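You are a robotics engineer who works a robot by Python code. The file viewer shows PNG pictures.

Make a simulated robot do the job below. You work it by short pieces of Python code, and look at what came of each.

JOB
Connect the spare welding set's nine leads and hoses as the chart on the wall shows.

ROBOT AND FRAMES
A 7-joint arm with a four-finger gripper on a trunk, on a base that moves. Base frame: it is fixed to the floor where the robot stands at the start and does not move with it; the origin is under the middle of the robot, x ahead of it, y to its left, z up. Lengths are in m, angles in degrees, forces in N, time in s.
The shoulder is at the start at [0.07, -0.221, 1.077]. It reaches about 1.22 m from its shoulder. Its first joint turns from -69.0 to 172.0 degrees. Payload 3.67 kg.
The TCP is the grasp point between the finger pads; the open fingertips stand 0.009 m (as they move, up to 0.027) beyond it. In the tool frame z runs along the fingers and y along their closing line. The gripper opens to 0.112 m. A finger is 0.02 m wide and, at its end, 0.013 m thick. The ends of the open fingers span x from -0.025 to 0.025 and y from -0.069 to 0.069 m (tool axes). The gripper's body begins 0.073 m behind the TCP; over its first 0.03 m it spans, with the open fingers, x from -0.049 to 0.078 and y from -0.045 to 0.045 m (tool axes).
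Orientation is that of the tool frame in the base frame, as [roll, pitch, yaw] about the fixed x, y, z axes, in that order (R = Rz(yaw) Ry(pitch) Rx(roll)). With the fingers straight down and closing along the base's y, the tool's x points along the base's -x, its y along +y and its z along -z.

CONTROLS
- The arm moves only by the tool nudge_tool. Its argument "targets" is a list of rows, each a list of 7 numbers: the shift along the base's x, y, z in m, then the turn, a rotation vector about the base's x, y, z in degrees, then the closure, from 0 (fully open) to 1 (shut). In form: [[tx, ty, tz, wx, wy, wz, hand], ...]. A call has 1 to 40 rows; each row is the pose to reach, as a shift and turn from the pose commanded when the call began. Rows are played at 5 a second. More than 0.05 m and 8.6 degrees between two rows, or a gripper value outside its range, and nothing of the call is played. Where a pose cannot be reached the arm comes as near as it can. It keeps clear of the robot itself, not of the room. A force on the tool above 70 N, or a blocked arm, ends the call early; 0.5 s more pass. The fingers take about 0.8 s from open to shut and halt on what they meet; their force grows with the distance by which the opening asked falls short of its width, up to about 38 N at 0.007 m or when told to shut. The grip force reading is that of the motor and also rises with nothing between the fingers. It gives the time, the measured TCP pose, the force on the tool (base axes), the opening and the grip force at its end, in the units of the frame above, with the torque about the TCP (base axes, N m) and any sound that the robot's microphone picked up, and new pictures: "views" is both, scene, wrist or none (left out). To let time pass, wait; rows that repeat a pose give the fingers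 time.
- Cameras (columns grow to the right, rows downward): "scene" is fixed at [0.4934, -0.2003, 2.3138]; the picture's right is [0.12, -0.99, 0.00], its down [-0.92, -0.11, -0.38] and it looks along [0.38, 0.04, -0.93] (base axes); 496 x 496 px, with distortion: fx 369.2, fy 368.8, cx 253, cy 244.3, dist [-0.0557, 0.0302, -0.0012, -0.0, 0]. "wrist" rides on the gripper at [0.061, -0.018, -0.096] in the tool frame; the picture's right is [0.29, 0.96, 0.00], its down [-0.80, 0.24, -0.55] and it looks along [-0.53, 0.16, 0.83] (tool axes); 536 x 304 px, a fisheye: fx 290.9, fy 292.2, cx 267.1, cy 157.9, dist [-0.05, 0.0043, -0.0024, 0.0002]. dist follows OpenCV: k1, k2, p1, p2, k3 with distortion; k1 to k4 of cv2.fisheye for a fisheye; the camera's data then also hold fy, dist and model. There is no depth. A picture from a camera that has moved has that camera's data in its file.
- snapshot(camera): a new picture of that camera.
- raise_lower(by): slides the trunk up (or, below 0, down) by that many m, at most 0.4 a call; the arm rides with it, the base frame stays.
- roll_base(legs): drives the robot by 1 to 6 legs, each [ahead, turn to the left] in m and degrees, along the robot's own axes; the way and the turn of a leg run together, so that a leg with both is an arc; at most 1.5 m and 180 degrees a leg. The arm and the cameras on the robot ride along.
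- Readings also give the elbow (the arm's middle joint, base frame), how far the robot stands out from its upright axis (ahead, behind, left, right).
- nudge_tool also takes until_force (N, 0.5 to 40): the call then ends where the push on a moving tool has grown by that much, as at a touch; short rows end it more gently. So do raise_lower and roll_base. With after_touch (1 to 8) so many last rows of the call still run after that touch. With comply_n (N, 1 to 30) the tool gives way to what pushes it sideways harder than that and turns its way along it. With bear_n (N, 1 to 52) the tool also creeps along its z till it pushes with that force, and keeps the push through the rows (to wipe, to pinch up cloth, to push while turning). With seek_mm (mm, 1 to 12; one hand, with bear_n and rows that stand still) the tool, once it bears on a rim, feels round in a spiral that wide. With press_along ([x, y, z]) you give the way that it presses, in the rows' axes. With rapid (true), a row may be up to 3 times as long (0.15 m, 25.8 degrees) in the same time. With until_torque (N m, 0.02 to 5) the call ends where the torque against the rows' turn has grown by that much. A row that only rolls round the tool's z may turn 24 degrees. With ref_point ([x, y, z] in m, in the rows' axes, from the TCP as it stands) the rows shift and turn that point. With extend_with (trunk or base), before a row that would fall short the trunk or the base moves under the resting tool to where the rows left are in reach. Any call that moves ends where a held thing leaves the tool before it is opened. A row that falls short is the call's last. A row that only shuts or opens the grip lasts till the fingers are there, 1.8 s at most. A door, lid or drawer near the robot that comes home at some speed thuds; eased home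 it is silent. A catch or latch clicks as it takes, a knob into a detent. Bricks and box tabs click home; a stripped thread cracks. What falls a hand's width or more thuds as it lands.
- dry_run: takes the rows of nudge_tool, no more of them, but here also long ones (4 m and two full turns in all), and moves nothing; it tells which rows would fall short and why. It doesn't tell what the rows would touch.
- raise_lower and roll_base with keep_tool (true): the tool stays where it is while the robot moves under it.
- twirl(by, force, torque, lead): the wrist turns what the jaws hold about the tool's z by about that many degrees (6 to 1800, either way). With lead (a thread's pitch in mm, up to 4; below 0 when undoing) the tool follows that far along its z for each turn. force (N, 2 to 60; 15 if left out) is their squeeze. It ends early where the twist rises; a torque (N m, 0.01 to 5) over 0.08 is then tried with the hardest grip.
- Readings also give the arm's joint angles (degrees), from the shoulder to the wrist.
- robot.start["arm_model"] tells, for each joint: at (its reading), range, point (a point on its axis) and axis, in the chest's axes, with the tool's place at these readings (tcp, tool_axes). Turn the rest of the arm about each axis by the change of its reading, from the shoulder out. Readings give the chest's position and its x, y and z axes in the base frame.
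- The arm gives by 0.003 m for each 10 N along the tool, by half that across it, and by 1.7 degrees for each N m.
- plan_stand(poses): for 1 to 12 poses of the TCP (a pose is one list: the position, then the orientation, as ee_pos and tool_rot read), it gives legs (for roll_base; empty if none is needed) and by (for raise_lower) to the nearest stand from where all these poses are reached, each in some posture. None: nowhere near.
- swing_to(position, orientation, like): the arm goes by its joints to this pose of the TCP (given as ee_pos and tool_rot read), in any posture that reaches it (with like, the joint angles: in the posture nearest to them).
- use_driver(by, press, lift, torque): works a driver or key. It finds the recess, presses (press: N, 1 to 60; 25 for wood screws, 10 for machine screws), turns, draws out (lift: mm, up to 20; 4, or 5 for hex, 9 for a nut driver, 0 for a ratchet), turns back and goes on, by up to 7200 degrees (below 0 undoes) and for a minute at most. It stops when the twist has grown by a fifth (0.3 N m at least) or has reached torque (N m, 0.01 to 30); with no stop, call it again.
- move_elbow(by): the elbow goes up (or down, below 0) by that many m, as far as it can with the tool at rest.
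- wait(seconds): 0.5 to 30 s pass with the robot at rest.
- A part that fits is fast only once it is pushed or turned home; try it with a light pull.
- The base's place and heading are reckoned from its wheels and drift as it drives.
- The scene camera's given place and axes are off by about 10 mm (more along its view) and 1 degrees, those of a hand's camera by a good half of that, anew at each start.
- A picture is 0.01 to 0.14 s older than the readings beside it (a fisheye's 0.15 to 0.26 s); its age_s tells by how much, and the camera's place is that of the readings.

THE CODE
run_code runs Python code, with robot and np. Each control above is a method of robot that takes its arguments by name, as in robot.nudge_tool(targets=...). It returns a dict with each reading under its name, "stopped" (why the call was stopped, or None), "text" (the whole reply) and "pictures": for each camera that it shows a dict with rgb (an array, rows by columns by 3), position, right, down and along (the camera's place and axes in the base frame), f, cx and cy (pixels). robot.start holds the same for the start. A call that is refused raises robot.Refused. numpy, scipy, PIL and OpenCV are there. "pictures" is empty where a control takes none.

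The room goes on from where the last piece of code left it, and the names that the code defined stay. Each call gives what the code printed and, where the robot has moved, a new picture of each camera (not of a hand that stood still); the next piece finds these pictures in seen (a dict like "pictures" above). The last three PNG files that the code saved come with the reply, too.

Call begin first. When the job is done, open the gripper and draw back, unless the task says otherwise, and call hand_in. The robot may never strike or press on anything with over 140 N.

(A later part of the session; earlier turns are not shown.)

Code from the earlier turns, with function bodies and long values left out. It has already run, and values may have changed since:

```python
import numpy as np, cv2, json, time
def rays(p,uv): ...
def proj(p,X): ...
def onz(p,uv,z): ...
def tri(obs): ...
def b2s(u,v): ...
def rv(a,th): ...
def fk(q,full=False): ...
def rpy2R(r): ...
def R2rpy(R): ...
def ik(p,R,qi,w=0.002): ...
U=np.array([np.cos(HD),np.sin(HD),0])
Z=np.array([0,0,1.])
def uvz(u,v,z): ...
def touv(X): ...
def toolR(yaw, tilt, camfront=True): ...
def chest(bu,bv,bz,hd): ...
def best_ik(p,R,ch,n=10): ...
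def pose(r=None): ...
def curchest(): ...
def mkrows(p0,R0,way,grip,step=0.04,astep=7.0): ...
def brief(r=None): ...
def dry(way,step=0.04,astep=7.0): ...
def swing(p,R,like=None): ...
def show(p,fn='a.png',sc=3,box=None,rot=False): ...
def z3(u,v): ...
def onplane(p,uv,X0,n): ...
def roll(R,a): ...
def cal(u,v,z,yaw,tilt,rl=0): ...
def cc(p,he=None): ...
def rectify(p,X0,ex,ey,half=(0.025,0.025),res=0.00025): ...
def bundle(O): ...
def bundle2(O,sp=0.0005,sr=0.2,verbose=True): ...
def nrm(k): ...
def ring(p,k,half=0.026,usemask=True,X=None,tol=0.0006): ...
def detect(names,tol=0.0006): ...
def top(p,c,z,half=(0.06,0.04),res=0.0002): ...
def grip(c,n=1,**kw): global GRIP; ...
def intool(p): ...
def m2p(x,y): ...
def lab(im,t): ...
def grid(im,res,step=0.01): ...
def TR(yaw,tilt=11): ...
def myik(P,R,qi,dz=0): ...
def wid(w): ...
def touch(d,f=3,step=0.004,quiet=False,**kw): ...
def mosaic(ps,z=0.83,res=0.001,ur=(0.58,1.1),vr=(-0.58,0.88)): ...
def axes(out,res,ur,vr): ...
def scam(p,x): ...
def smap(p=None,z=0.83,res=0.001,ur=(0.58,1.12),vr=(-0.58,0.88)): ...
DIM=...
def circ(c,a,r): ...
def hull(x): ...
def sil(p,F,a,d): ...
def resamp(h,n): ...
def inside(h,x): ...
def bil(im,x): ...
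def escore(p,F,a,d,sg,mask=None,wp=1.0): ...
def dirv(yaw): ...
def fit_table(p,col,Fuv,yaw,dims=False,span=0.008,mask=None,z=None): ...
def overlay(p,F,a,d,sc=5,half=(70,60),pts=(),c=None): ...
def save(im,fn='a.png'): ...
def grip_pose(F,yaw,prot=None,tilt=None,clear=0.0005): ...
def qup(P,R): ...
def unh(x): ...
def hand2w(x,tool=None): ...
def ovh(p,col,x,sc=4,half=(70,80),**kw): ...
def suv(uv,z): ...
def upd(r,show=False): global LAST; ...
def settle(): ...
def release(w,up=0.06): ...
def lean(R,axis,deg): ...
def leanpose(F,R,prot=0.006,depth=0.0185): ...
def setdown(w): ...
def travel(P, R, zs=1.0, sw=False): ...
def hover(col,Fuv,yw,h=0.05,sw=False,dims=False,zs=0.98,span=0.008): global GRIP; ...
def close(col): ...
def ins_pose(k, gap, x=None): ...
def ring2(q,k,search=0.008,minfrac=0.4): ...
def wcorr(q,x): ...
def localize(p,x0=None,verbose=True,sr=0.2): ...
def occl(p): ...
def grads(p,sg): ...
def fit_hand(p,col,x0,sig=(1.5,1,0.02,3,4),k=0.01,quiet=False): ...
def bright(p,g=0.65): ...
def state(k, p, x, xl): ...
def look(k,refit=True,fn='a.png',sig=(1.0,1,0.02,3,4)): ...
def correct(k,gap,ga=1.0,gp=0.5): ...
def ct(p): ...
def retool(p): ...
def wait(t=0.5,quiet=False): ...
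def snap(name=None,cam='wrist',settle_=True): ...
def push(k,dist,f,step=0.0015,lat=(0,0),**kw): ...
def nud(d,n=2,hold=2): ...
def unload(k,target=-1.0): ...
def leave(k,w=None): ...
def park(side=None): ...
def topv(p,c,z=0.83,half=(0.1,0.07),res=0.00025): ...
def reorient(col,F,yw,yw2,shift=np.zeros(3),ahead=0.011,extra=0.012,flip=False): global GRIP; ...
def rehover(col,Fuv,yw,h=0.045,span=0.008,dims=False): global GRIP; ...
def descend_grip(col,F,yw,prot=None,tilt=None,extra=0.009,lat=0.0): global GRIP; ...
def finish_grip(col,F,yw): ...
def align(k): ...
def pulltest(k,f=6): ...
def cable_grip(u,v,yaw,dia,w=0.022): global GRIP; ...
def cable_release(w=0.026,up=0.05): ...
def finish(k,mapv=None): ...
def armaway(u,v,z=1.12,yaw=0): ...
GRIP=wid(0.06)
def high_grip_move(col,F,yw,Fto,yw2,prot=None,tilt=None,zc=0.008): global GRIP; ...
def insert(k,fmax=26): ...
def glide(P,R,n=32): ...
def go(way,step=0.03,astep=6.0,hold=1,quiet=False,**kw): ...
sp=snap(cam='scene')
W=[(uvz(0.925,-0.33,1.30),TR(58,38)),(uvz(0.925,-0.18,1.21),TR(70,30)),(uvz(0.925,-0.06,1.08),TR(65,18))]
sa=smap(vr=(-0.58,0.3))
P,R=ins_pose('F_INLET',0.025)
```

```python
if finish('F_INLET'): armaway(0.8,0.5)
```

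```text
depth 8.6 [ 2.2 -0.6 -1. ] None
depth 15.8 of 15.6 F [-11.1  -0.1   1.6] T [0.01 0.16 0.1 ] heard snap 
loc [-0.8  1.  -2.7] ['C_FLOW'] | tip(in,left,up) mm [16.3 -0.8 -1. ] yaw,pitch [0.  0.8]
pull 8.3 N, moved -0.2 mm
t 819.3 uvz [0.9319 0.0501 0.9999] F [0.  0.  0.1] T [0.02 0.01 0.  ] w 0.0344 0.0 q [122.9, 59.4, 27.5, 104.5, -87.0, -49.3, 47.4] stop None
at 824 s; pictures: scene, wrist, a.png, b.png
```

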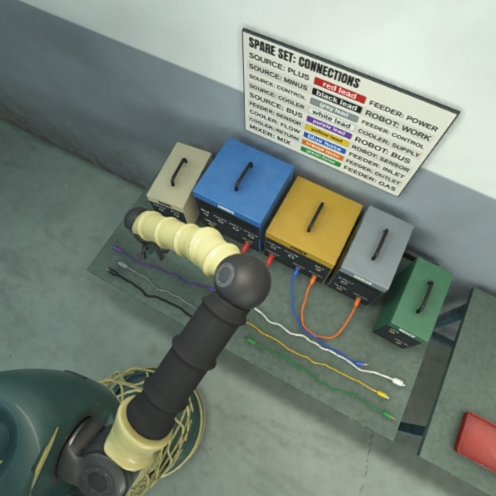

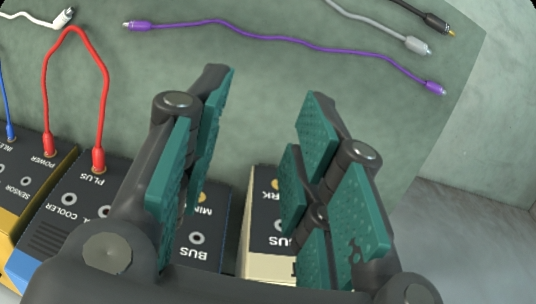

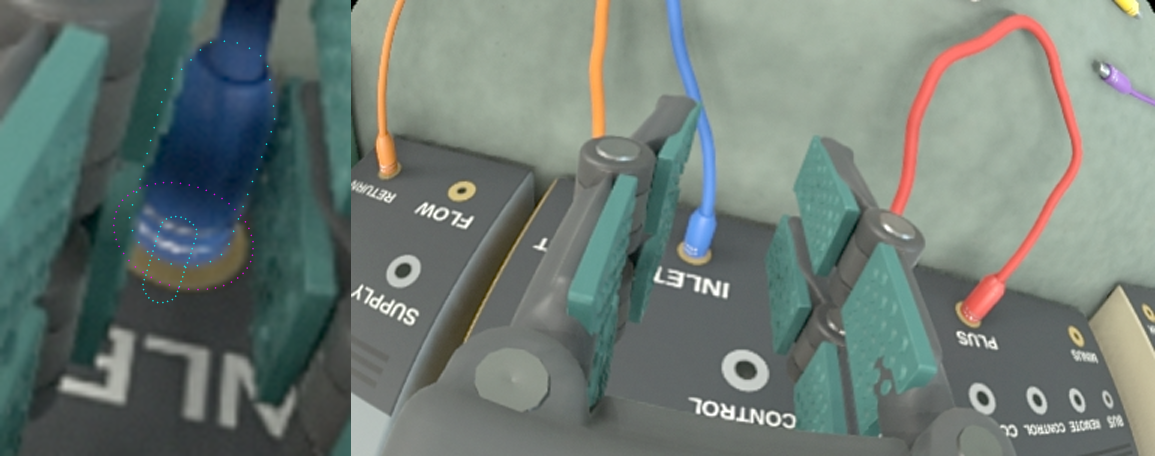

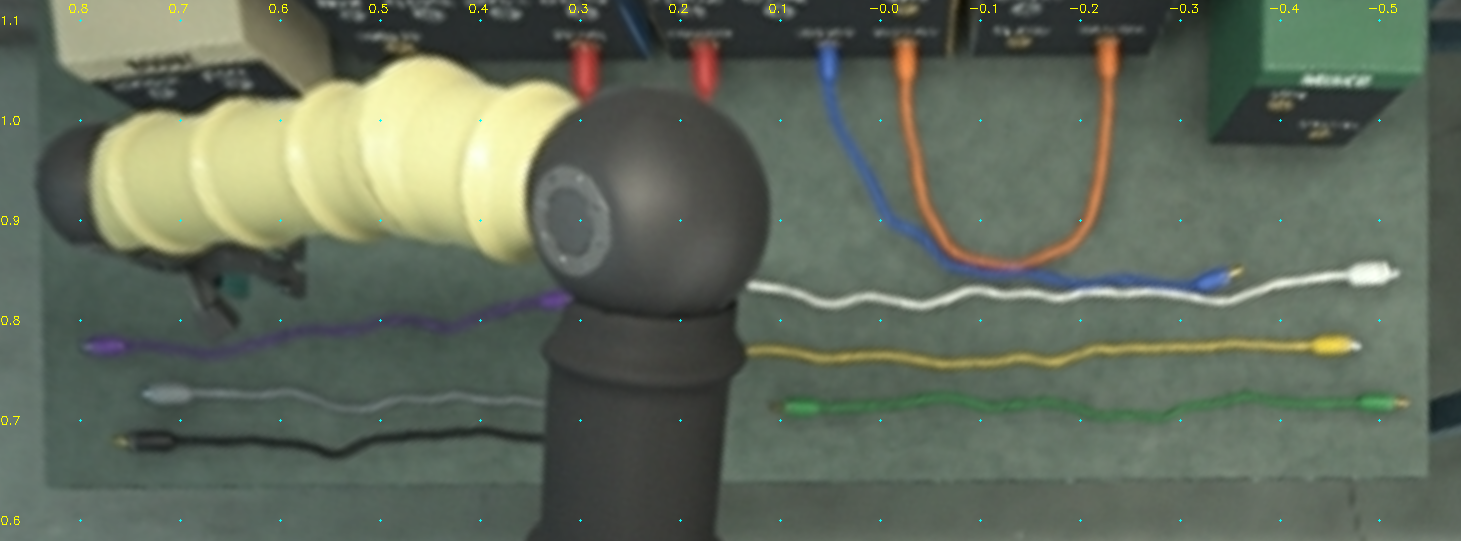

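```python
F,yw,d=hover('blu',(0.848,-0.346),-67,sw=True)
p=snap();save(topv(p,(0.84,-0.31),0.828,(0.08,0.05)),'b.png')
```

```text
t 830.9 uvz [ 0.8007 -0.3087  1.1504] F [-0.4 -0.5  0.3] T [-0.01  0.02 -0.01] w 0.0447 0.0 q [134.4, 19.8, -54.8, 99.5, 40.6, -37.2, -6.2] stop None 
t 835.1 uvz [ 0.8299 -0.3094  0.9006] F [-0.1  0.4  0.9] T [-0.02  0.01  0.  ] w 0.0447 0.0 q [114.1, 32.3, -36.4, 88.4, 46.2, -23.4, -7.2] stop None 
fit blu F [ 0.8473 -0.3508  0.8298] yaw -70.5 score 4.32
at 835 s; pictures: scene, wrist, a.png, b.png
```

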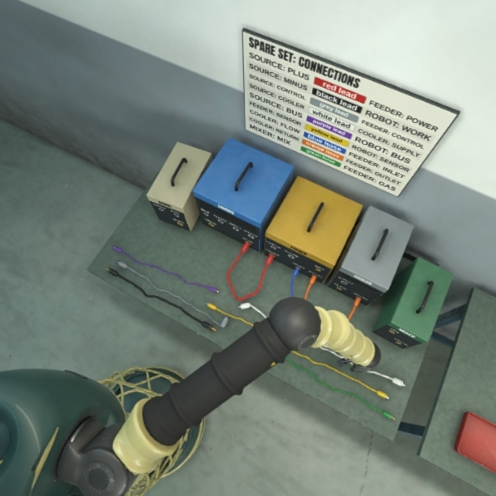

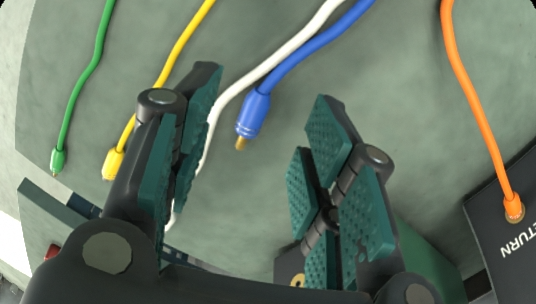

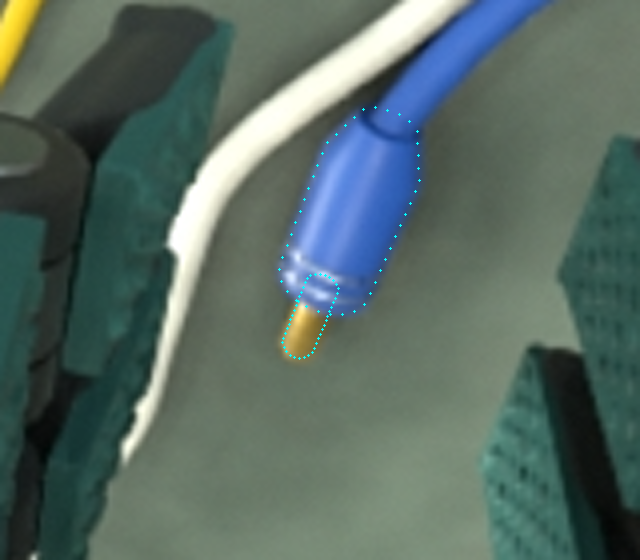

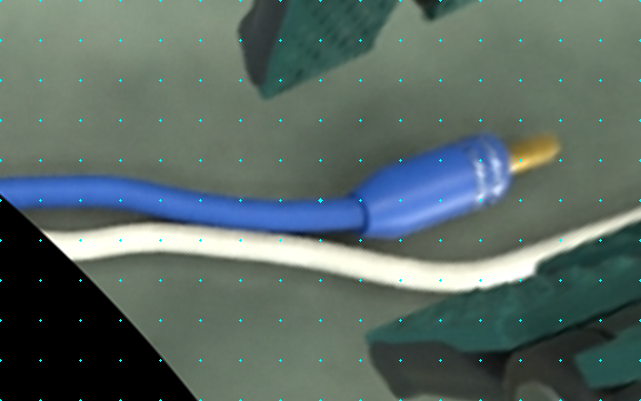

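```python
Fto=uvz(0.895,-0.335,0.83)
ok=high_grip_move('blu',F,-77,Fto,-62,prot=0.012,tilt=8,zc=0.008)
p=snap();F,yw,d=fit_table(p,'blu',(0.895,-0.335),-62);save(overlay(p,F,dirv(yw),d,4,(80,80)))
print((F-pose()[0])@dirv(-62))
```

```text
tips at 7.8 True
w 0.0163 13.8
down err [1.7 2.1 1.2] True
fit blu F [ 0.8924 -0.3306  0.8298] yaw -62.8 score 4.19 
0.035729155043291744
at 852 s; pictures: scene, wrist, a.png
```

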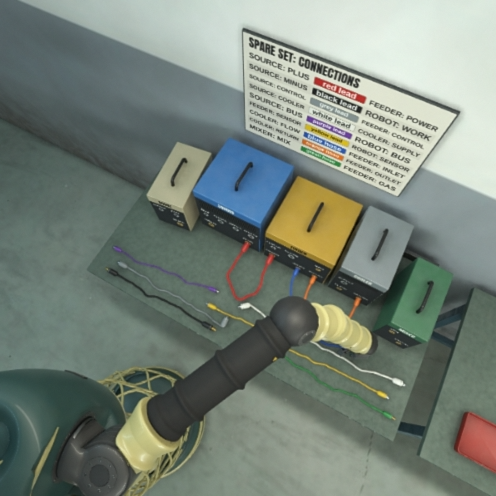

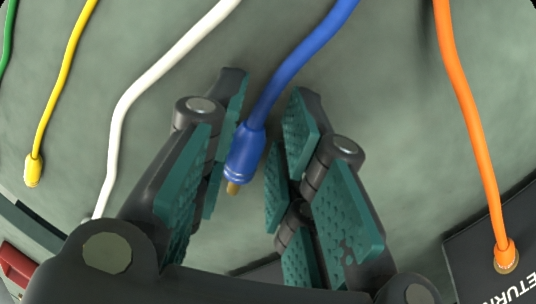

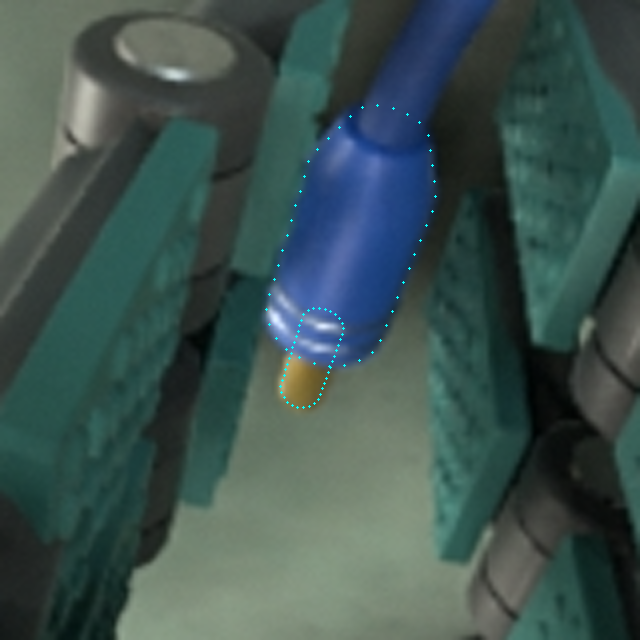

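```python
def reseat(col,F,yw,want):
    for i in range(3):
        a=dirv(yw);p=snap();F,_,d=fit_table(p,col,touv(F)[:2],yw,span=0.004);e=(F-p['tool'][0])@a-want;print('ahead err %.1f'%(e*1000))
        if -0.001<e<0.002: break
        nud(Z*0.002,1,1);nud(a*e,2,1);touch(-Z*0.006,3,0.001,quiet=True);settle()
    return F
F=reseat('blu',F,-62,0.040)
ok=finish_grip('blu',F,-62)
P,R=ins_pose('C_FLOW',0.025)
go([(pose()[0]+Z*0.085+U*0.01,TR(-55,10)),(uvz(0.935,-0.22,0.95),TR(-30,10)),(uvz(0.96,-0.14,0.935),TR(-5,8))],step=0.012,astep=4)
go((P,R),step=0.008,until_force=5)
align('C_FLOW')
```

```text
fit blu F [ 0.8924 -0.3306  0.8298] yaw -62.8 score 4.19 
ahead err -3.5
fit blu F [ 0.8915 -0.3301  0.8298] yaw -62.5 score 4.23 
ahead err -2.0
fit blu F [ 0.8914 -0.3299  0.8298] yaw -63.0 score 4.15 
ahead err 1.1
fit blu F [ 0.8914 -0.3299  0.8298] yaw -62.9 score 4.13 
w 0.0169 37.3 rose 0.5
hand [ 25.53  -0.1  -20.48   0.     0.05] score 3.83
x0 [ 25.8   0.  -20.5   0.    0. ] hm -21.0 tilt 8.4
t 867.1 uvz [ 0.9589 -0.1398  0.9339] F [ 0.4 -0.5 -1.1] T [0.01 0.01 0.02] w 0.0165 37.5 q [119.6, 28.9, -21.6, 88.1, 22.6, -21.8, -39.7] stop None 
t 869.8 uvz [ 0.9784 -0.1335  0.8978] F [ 0.4 -0.2 -0.4] T [0.01 0.   0.  ] w 0.0165 37.8 q [115.2, 30.8, -17.5, 83.8, 20.5, -20.9, -43.2] stop None 
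hand [ 25.57  -0.11 -20.48   0.83   0.11] score 3.88
loc [-0.6  1.8 -0.5] ['C_FLOW'] | tip(in,left,up) mm [-25.7   1.7   0.7] yaw,pitch [0.1 1. ]
hand [ 25.53  -0.12 -20.48   0.75   0.12] score 3.97
loc [-1.2  2.1 -1.1] ['C_FLOW'] | tip(in,left,up) mm [-7.1  0.2 -0.6] yaw,pitch [0.2 0.2]
t 871.6 uvz [ 0.9972 -0.1363  0.8975] F [ 0.1 -0.3 -0.8] T [ 0.04  0.01 -0.01] w 0.0165 37.7 q [113.3, 29.9, -17.5, 80.0, 20.5, -24.2, -41.8] stop None
at 872 s; pictures: scene, wrist, a.png
```

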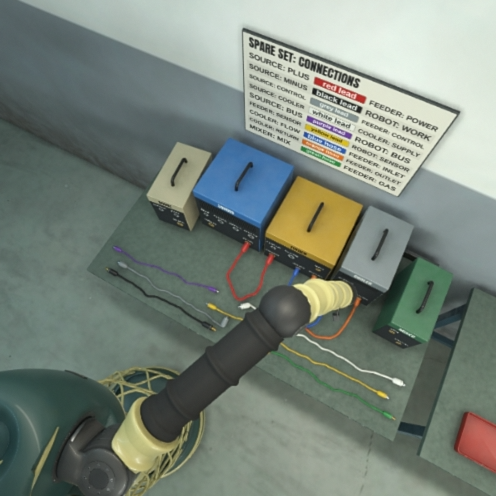

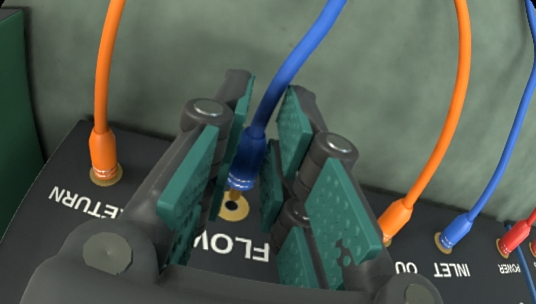

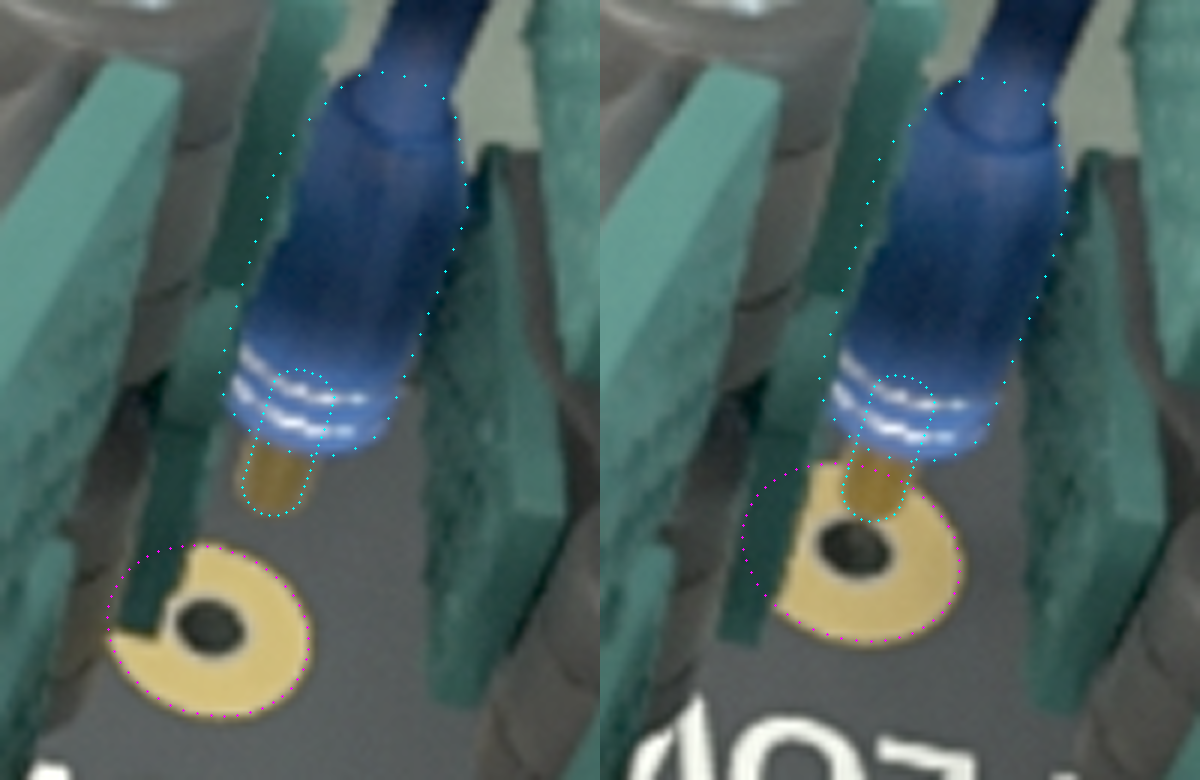

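```python
if finish('C_FLOW'): armaway(0.8,-0.4)
```

```text
depth 7.3 [ 1.   0.3 -2.7] None
depth 14.0 of 15.6 F [-16.7   4.1  -0.1] T [0.05 0.32 0.2 ] heard None 
depth 18.1 of 15.6 F [-20.6   4.3  -1.5] T [0.12 0.33 0.12] heard snap 
no rings
loc [-1.2  2.1 -1.1] [] | tip(in,left,up) mm [17.3  0.6 -1.6] yaw,pitch [ 0.4 -0.8]
pull 6.7 N, moved -0.2 mm
t 895.4 uvz [ 0.934  -0.1356  0.9973] F [-0.2  0.3 -0.6] T [ 0.   -0.01  0.  ] w 0.0345 0.1 q [128.4, 28.7, -24.4, 94.7, 17.1, -22.1, -41.9] stop None
at 903 s; pictures: scene, wrist, a.png, b.png
```

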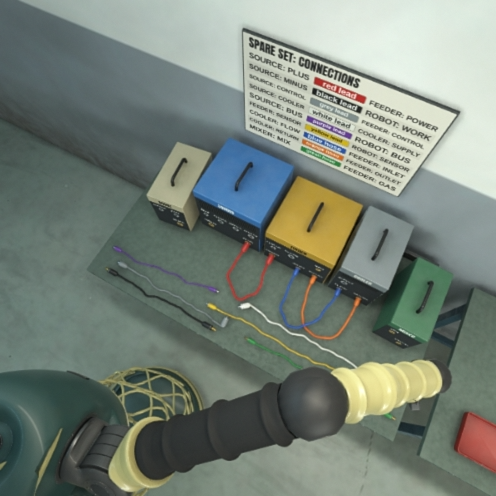

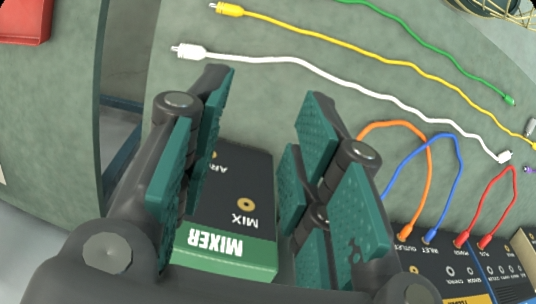

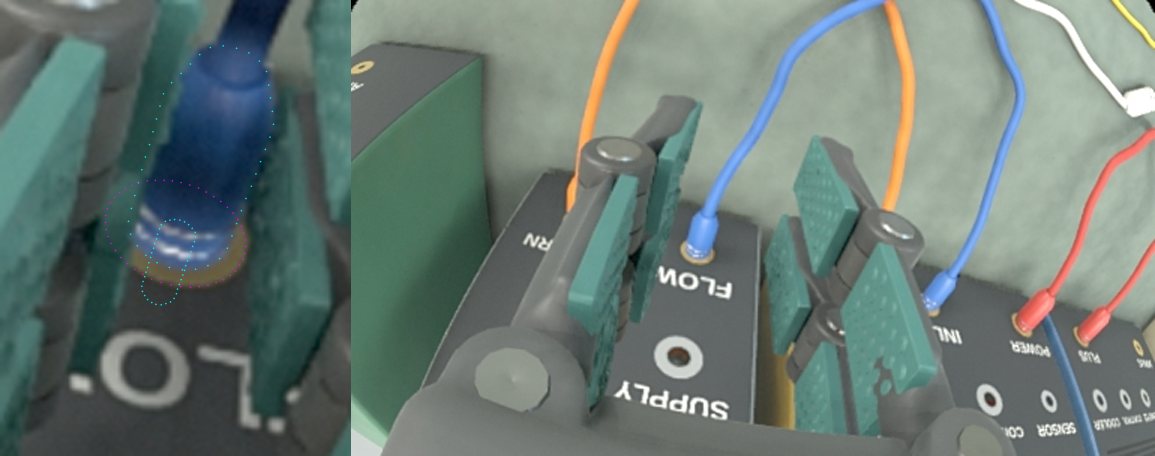

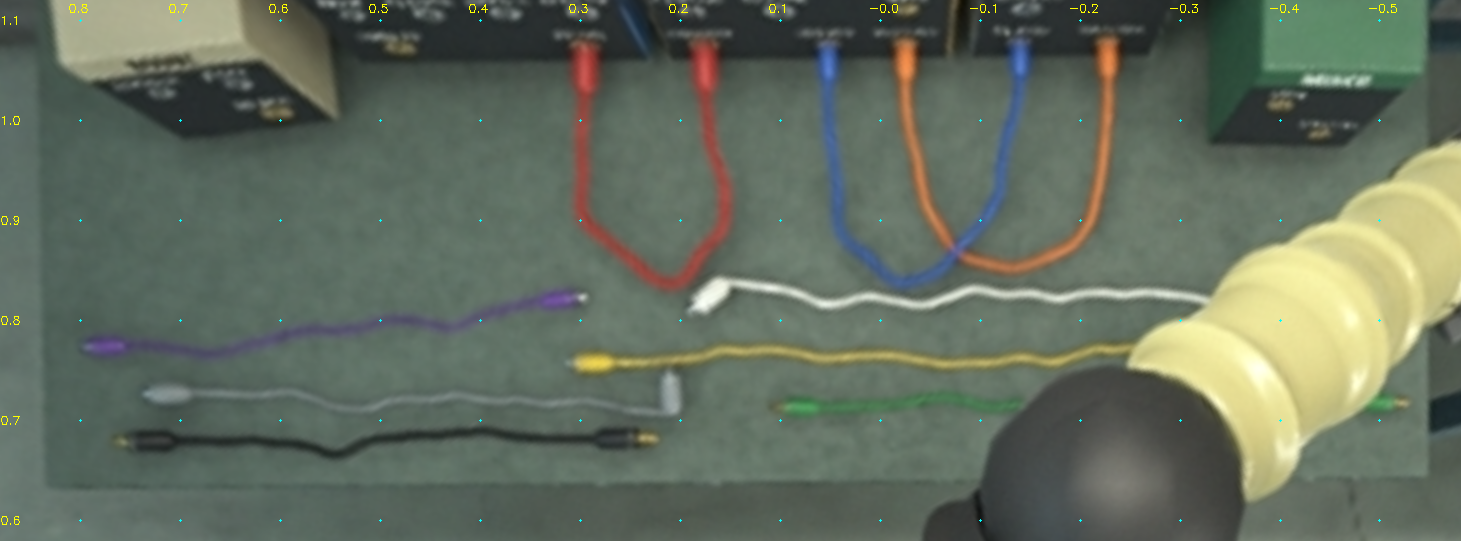

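```python
F,yw,d=hover('blk',(0.682,0.242),-90,sw=True,dims=True)
p=snap();save(topv(p,(0.69,0.27),0.828,(0.08,0.05)),'b.png')
```

```text
t 914.5 uvz [0.6821 0.2817 1.1503] F [0.4 0.6 0.4] T [0.01 0.03 0.  ] w 0.0446 0.1 q [154.0, -3.9, 4.6, 137.0, -17.7, -20.1, 123.3] stop None 
t 917.8 uvz [0.6808 0.2837 0.8993] F [-0.1 -0.   1.3] T [-0.    0.03  0.03] w 0.0446 0.1 q [120.5, -14.9, -2.3, 128.6, -17.3, 6.2, 129.3] stop None 
fit blk F [0.6813 0.2408 0.832 ] yaw -89.7 score 3.37 [10.7 37.   8.   6.   3.9 18.3]
at 918 s; pictures: scene, wrist, a.png, b.png
```

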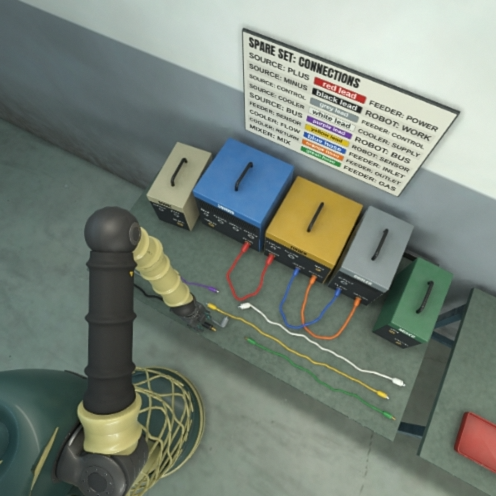

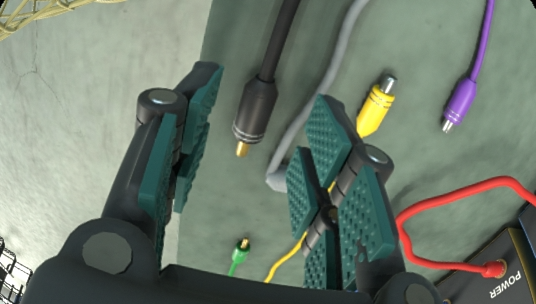

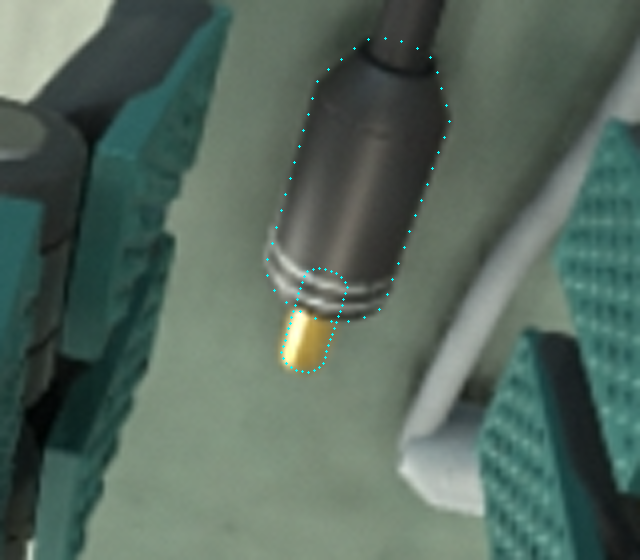

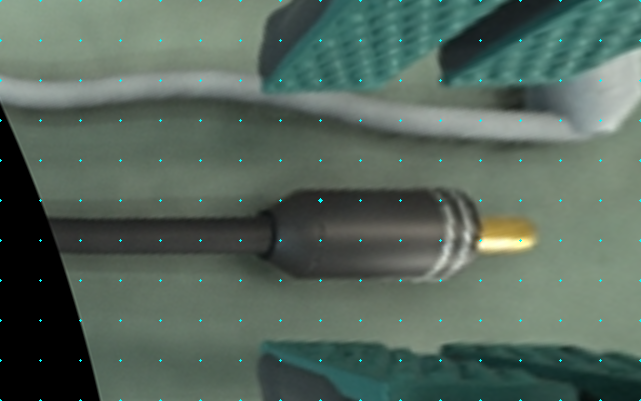

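```python
DIM['blk']=list(DIM['red'])
ok=descend_grip('blk',F,yw,prot=0.014,tilt=9,extra=0.007,lat=-0.001)
if ok:
    W=[(uvz(0.69,0.30,0.98),TR(-88,14)),(uvz(0.70,0.42,1.15),TR(-75,28)),(uvz(0.72,0.58,1.28),TR(-55,38)),(uvz(0.73,0.66,1.42),TR(-35,45))]
    dry(W+[(uvz(0.90,0.76,1.42),TR(-30,45))])
```

```text
down err [1.3 0.1 1.4] touched
fit blk F [0.6821 0.24   0.8324] yaw -90.5 score 3.18 
w 0.0221 35.8 rose -1.1
hand [ 26.96  -0.42 -18.16   0.    -0.81] score 3.34
x0 [ 27.    0.  -18.2   0.    0. ] hm -18.3 tilt 9.2
every row is in reach
at 926 s; pictures: scene, wrist
```

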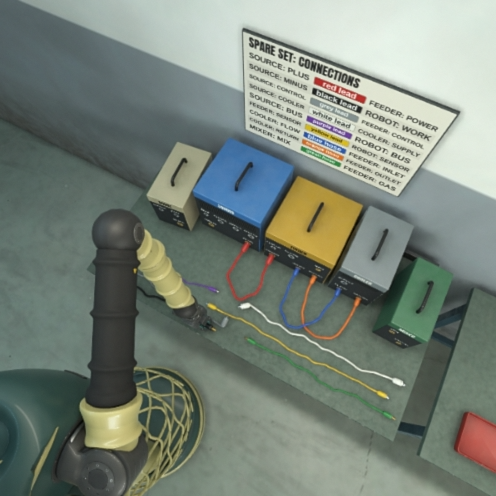

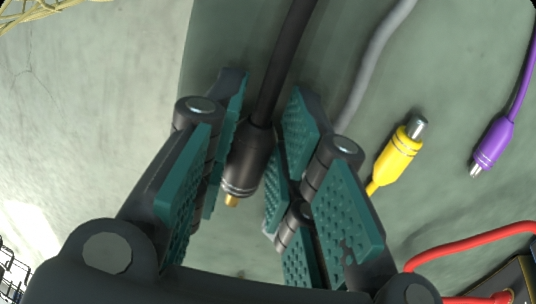

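```python
W=[(uvz(0.69,0.30,0.98),TR(-90,14)),(uvz(0.70,0.42,1.15),TR(-86,24)),(uvz(0.71,0.56,1.27),TR(-78,30)),(uvz(0.72,0.65,1.41),TR(-60,36))]
r=dry(W+[(uvz(0.90,0.75,1.41),TR(-40,40))])
if 'every row' in r['text']:
    go(W,step=0.016,astep=3);wait(1)
    glide(uvz(0.90,0.75,1.41),TR(-40,40),26);wait(2)
sp=snap(cam='scene');show(sp,'a.png',4,(20,110,260,330))
```

```text
every row is in reach
t 939.5 uvz [0.7198 0.6515 1.4094] F [-0.8 -0.2 -1.8] T [-0.07 -0.03  0.03] w 0.0221 36.1 q [144.7, -5.9, 58.5, 95.7, 127.4, 91.7, -35.2] stop None 
t 940.6 uvz [0.7198 0.6516 1.4094] F [-0.7 -0.1 -1.1] T [-0.04 -0.05  0.04] w 0.0221 36.0 q [144.7, -5.8, 58.5, 95.7, 127.4, 91.7, -35.2] stop None 
t 946.3 uvz [0.8997 0.7508 1.4095] F [-0.4  0.  -1.7] T [-0.04 -0.03  0.03] w 0.0221 36.0 q [132.7, -13.7, 54.3, 69.5, 111.2, 89.1, -64.2] stop None 
t 948.4 uvz [0.8996 0.7508 1.4095] F [ 0.3 -0.8 -1.6] T [-0.05  0.01  0.  ] w 0.0221 36.1 q [132.7, -13.7, 54.3, 69.5, 111.2, 89.1, -64.2] stop None
at 948 s; pictures: scene, wrist, a.png
```

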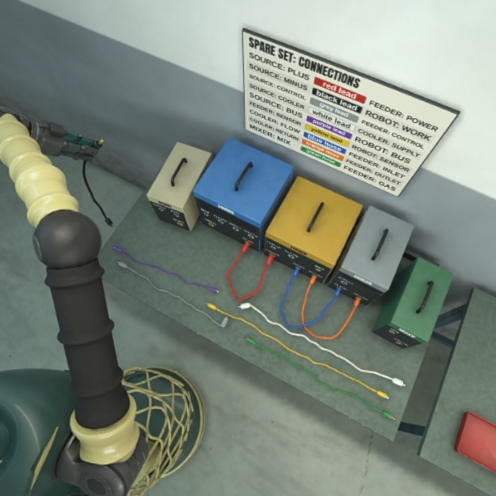

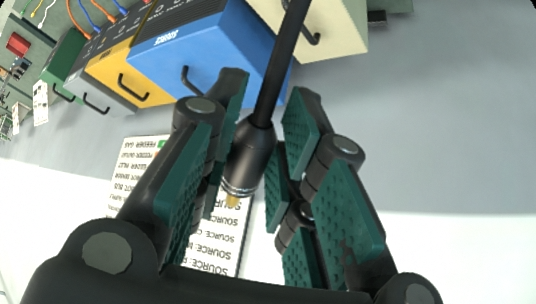

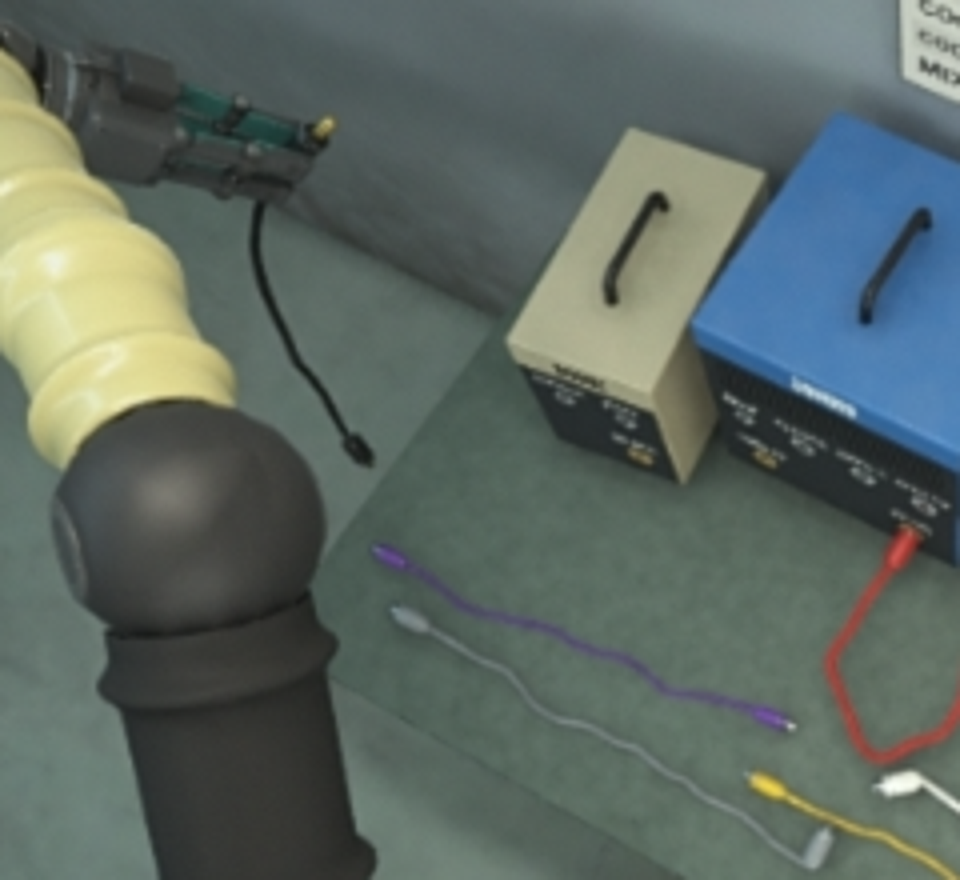

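```python
print(suv((109.5,222.5),0.93))
glide(uvz(0.925,0.71,1.345),TR(-45,38),18);wait(1)
W=[(uvz(0.925,0.63,1.295),TR(-55,34)),(uvz(0.925,0.52,1.21),TR(-62,28)),(uvz(0.93,0.43,1.09),TR(-55,18))]
W2=[(uvz(0.94,0.41,0.98),TR(-35,11)),(uvz(0.95,0.43,0.925),TR(-15,9))]
dry(W+W2)
go(W,step=0.012,astep=3)
sa=smap(vr=(0.2,0.9))
go(W2,step=0.01,astep=3)
save(np.hstack([sa,smap(vr=(0.2,0.9))]))
```

```text
[0.8368 0.8208 0.93  ]
t 955.5 uvz [0.9249 0.7095 1.346 ] F [ 0.2  0.1 -1.6] T [-0.08 -0.03  0.01] w 0.0221 36.1 q [129.5, -11.0, 50.7, 72.9, 111.3, 85.8, -58.8] stop None 
t 956.5 uvz [0.9249 0.7096 1.346 ] F [ 0.   0.4 -1.8] T [-0.02 -0.04 -0.01] w 0.0221 36.7 q [129.6, -11.0, 50.7, 72.9, 111.3, 85.8, -58.8] stop None 
every row is in reach
t 964.2 uvz [0.9311 0.4291 1.0905] F [-0.7 -0.2 -1. ] T [-0.03 -0.01 -0.02] w 0.0221 36.1 q [120.9, 16.6, 38.8, 100.6, 102.9, 60.4, -46.0] stop None 
t 969.6 uvz [0.9489 0.4298 0.9239] F [ 0.5 -1.  -0.9] T [ 0.    0.   -0.05] w 0.0221 36.2 q [105.8, 20.3, 39.1, 94.8, 92.8, 45.3, -84.3] stop None
at 970 s; pictures: scene, wrist, a.png
```

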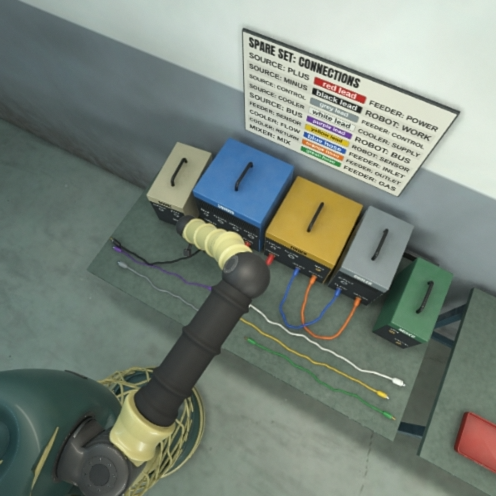

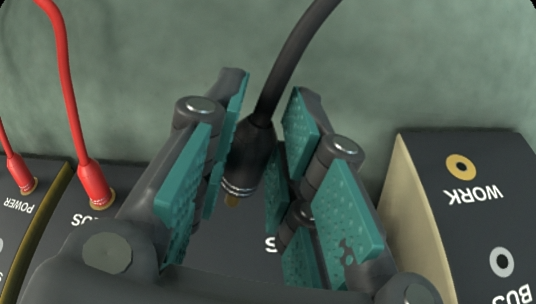

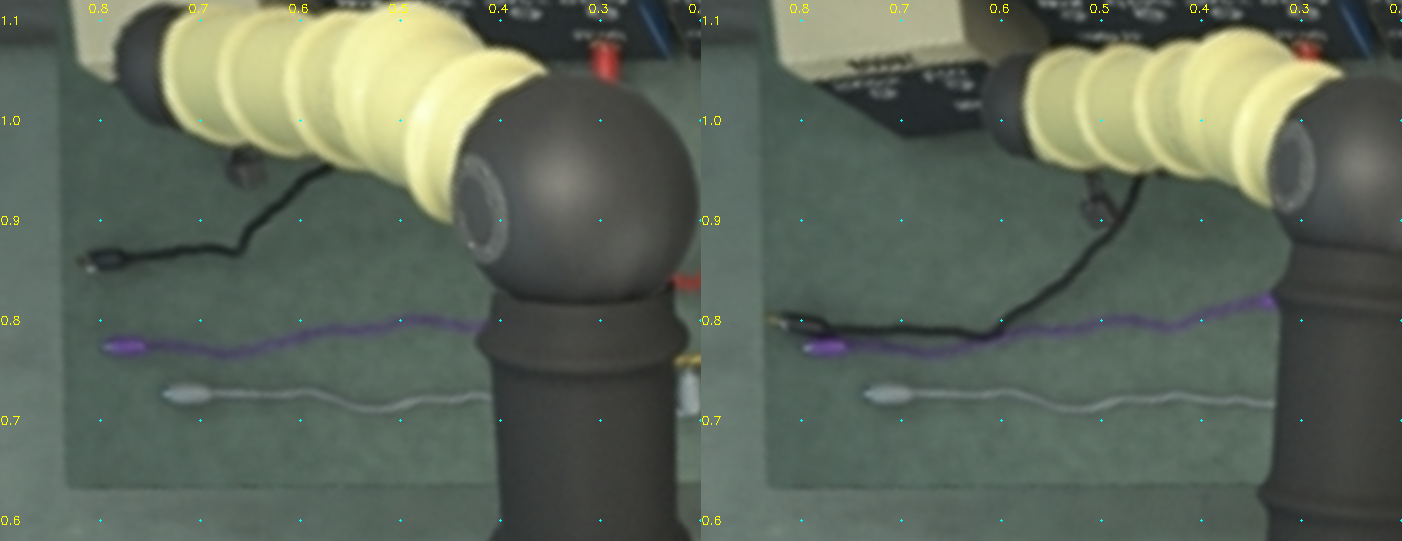

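```python
P,R=ins_pose('S_MINUS',0.025)
go([(uvz(0.968,0.44,0.91),TR(-8,9)),(P,R)],step=0.008,astep=3)
align('S_MINUS')
```

```text
t 972.2 uvz [0.9691 0.4654 0.8951] F [ 0.5  0.1 -0.6] T [ 0.01 -0.04 -0.03] w 0.0221 36.1 q [101.2, 18.2, 41.4, 88.7, 93.4, 43.5, -102.3] stop None 
hand [ 27.54  -0.82 -18.16  -0.1   -0.97] score 3.40
loc [-1.1  2.1 -1.2] ['R_WORK', 'S_MINUS', 'S_CONTROL'] | tip(in,left,up) mm [-26.    0.7  -1. ] yaw,pitch [-0.2  0.1]
hand [ 27.45  -0.63 -18.16   0.24  -0.19] score 3.49
loc [-1.6  2.5 -1.3] ['R_WORK', 'S_MINUS', 'S_CONTROL'] | tip(in,left,up) mm [-7.1  1.2  0.2] yaw,pitch [0.9 0.3]
hand [ 27.51  -0.6  -18.16   0.52  -0.33] score 3.55
loc [-1.3  1.7 -1.4] ['R_WORK', 'S_MINUS', 'S_CONTROL'] | tip(in,left,up) mm [-5.4 -0.   0.8] yaw,pitch [0.2 0.5]
hand [ 27.49  -0.65 -18.16   0.63  -0.25] score 3.55
loc [-2.8  1.1 -2.5] ['R_WORK', 'S_MINUS', 'S_CONTROL'] | tip(in,left,up) mm [-4.2  0.2  0.2] yaw,pitch [0.3 0.6]
t 976.3 uvz [0.9913 0.465  0.8952] F [-0.1  0.1 -0.7] T [-0.   -0.02 -0.07] w 0.0221 36.4 q [100.1, 18.2, 42.5, 85.3, 95.6, 44.4, -106.0] stop None
at 976 s; pictures: scene, wrist, a.png
```

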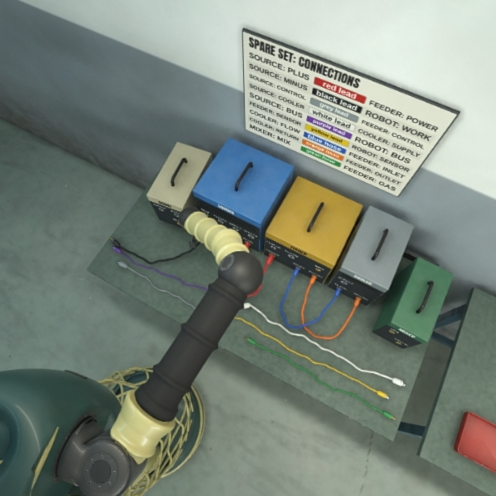

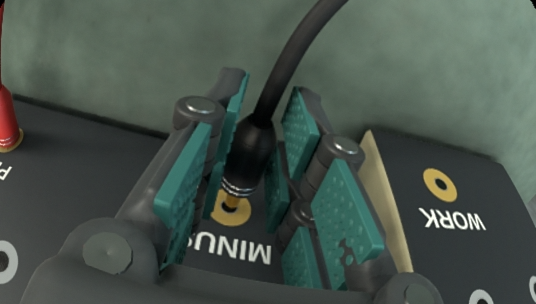

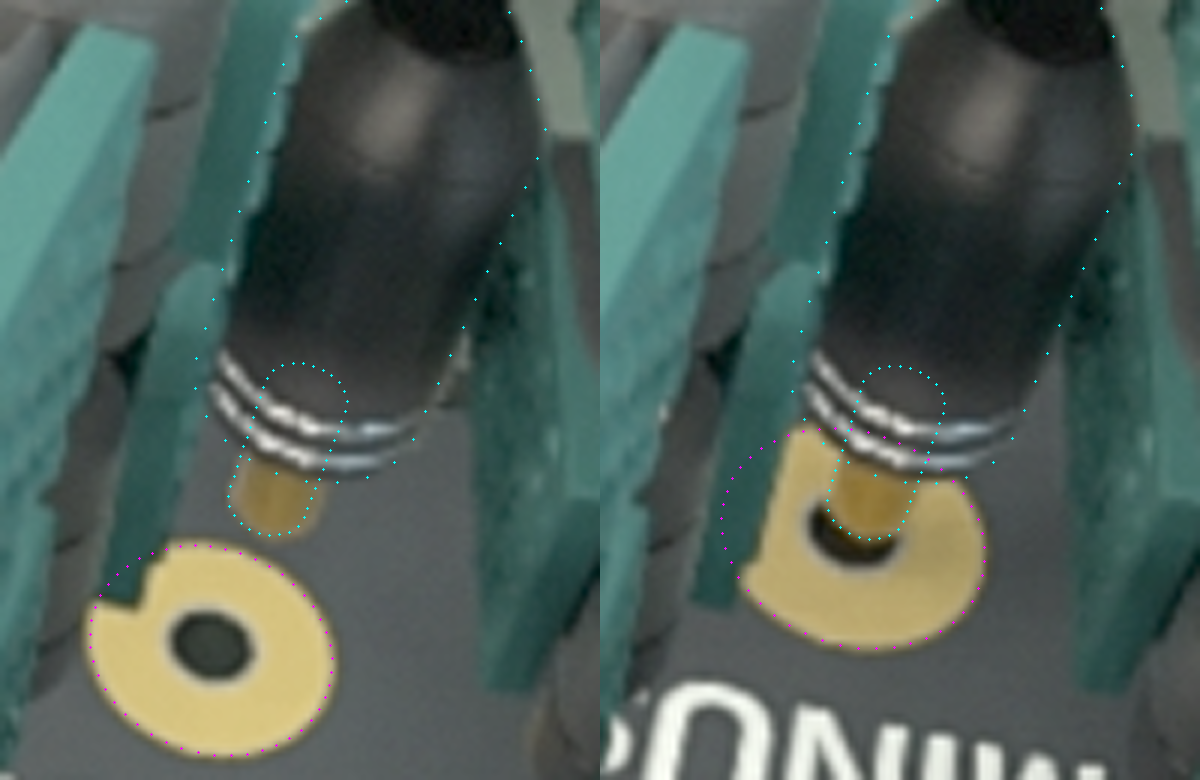

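```python
if finish('S_MINUS'):
    GRIP=wid(0.045);go((uvz(0.8,0.6,1.0),TR(0,0)),quiet=True)
    p=snap();save(topv(p,(0.82,0.72),0.828,(0.14,0.09),0.0003),'b.png')
```

```text
depth 8.0 [ 2.4 -0.1 -1.5] None
depth 18.4 of 18.1 F [-12.1  -1.6   1.5] T [-0.01  0.11 -0.13] heard snap 
loc [-0.8  1.9 -1.4] ['R_BUS', 'R_WORK'] | tip(in,left,up) mm [18.8 -0.  -1.2] yaw,pitch [0.1 0. ]
pull 8.7 N, moved 1.0 mm
t 996.7 uvz [0.9254 0.4645 0.9949] F [-0.5  0.1 -0.2] T [0.01 0.02 0.02] w 0.04 0.1 q [110.3, 21.6, 43.3, 99.8, 94.5, 48.0, -98.2] stop None
at 1000 s; pictures: scene, wrist, a.png, b.png
```

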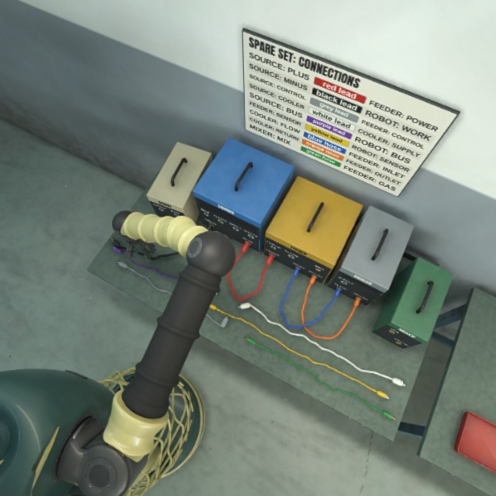

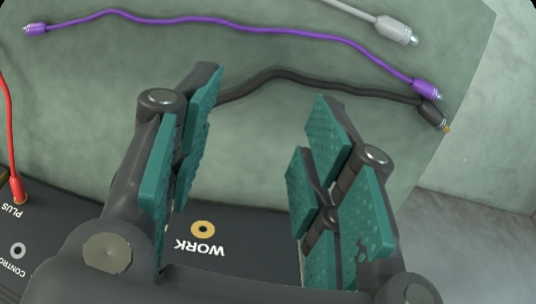

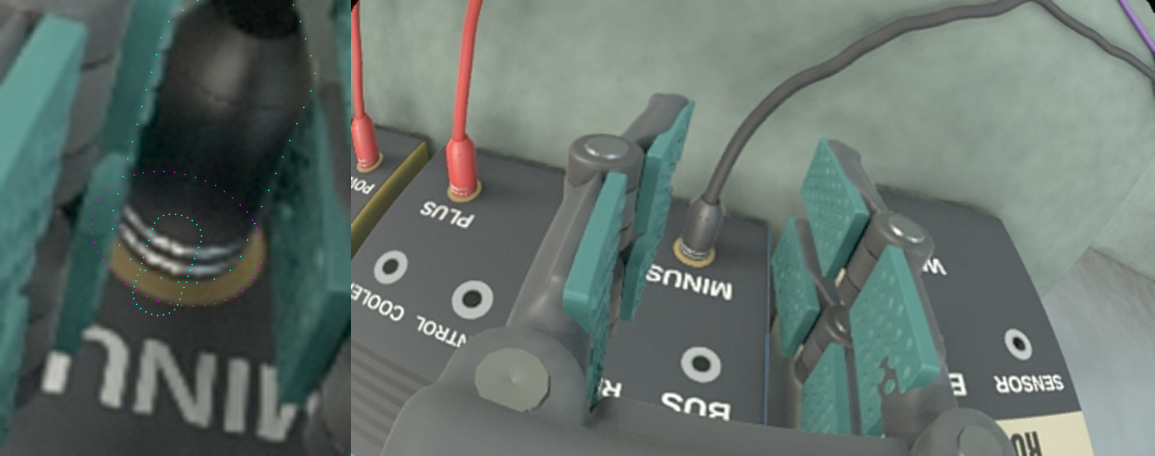

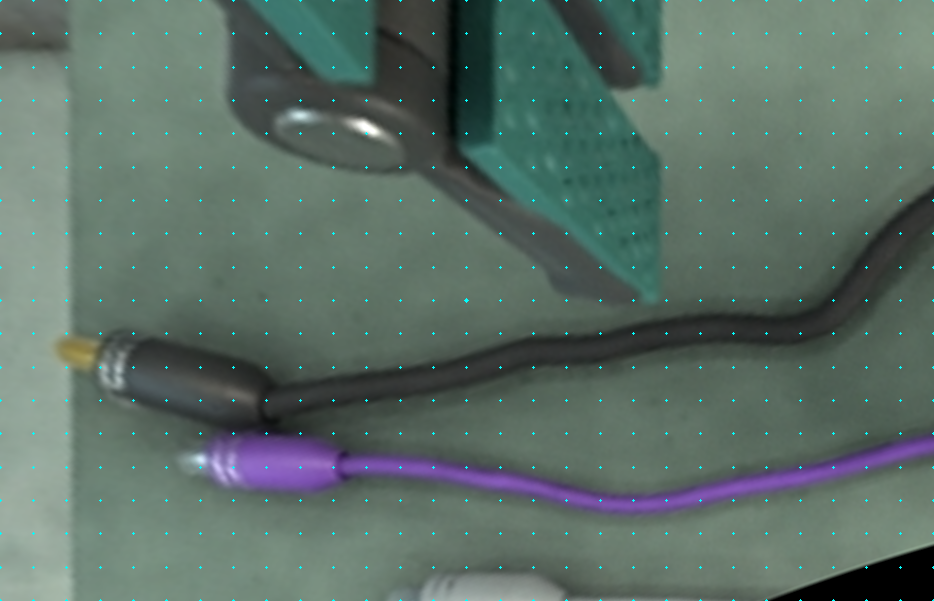

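```python
GRIP=wid(0.03)
r=dry((uvz(0.805,0.70,0.92),TR(100,0)))
print(qup(uvz(0.805,0.70,0.85),TR(100,0)),qup(uvz(0.92,0.58,0.89),TR(7,9)))
travel(uvz(0.805,0.70,0.90),TR(100,0),sw=True)
if cable_grip(0.8045,0.70,100,0.009,0.024):
    go([(uvz(0.81,0.697,0.85),TR(97,0)),(uvz(0.86,0.655,0.85),TR(65,0)),(uvz(0.875,0.63,0.85),TR(50,0))],step=0.006,astep=2.5);wait(3)
    go((uvz(0.86,0.66,0.85),TR(68,0)),step=0.006,astep=2.5)
    cable_release()
GRIP=wid(0.07)
go((uvz(0.85,0.70,0.96),TR(75,0)))
p=snap();save(topv(p,(0.86,0.74),0.83,(0.12,0.1),0.0003))
```

```text
would fall short: row 13, 14, 15 (row 13: joint 7 at its end (1 is at the shoulder); short by 0.003 m and 3.0 degrees; another posture of the arm reaches the last pose; with extend_with the robot looks for a place from which the rows are in reach)
(array([ 94.7592,  -2.9622,  47.0277,  82.6759, -76.8981, -48.2307, -10.6801]), np.float64(9.181516522755352e-05)) (array([105.3472,   1.6831,  33.4345,  87.2136, -74.9451, -35.3433,  77.8114]), np.float64(5.618359423638958e-05))
t 1007.1 uvz [0.8003 0.6993 1.1494] F [ 0.3 -0.4 -0.4] T [-0.03 -0.03  0.03] w 0.0295 0.0 q [122.4, -0.4, 50.6, 93.4, -52.3, -55.4, -19.8] stop None 
t 1010.7 uvz [0.805 0.701 0.9  ] F [-0.4  0.7  0.9] T [0.01 0.01 0.  ] w 0.0295 0.1 q [105.0, -7.9, 39.2, 86.0, -62.2, -41.3, -15.4] stop None 
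down z 0.8474
t 1017.9 uvz [0.8033 0.7012 0.8471] F [-0.3  0.2 -0.1] T [-0.02  0.02  0.01] w 0.0088 26.4 q [100.9, -9.8, 36.4, 82.8, -62.9, -38.7, -15.5] stop None 
t 1023.3 uvz [0.8747 0.6293 0.8505] F [-0.5 -0.1 -0.3] T [-0.01  0.02 -0.02] w 0.0088 25.9 q [103.4, -7.1, 28.7, 81.2, -50.5, -34.7, 19.6] stop None 
t 1026.3 uvz [0.8747 0.6293 0.8505] F [-1.   1.3  0.6] T [ 0.    0.   -0.02] w 0.0088 25.8 q [103.4, -7.1, 28.7, 81.2, -50.5, -34.7, 19.6] stop None 
t 1028.6 uvz [0.8611 0.66   0.8488] F [-0.6  1.5 -1. ] T [ 0.04 -0.01 -0.03] w 0.0085 26.2 q [101.9, -7.7, 32.3, 80.0, -55.1, -37.5, 6.3] stop None 
t 1034.0 uvz [0.8613 0.6601 0.8964] F [ 0.5  0.9 -0.3] T [ 0.04 -0.02 -0.03] w 0.0262 0.6 q [106.2, -6.9, 33.5, 82.9, -53.1, -38.9, 5.8] stop None 
t 1036.2 uvz [0.8515 0.6991 0.961 ] F [-0.3 -0.3  0.3] T [ 0.01  0.   -0.01] w 0.0699 0.1 q [109.9, -7.5, 38.3, 83.2, -52.3, -43.9, 0.0] stop None
at 1036 s; pictures: scene, wrist, a.png
```

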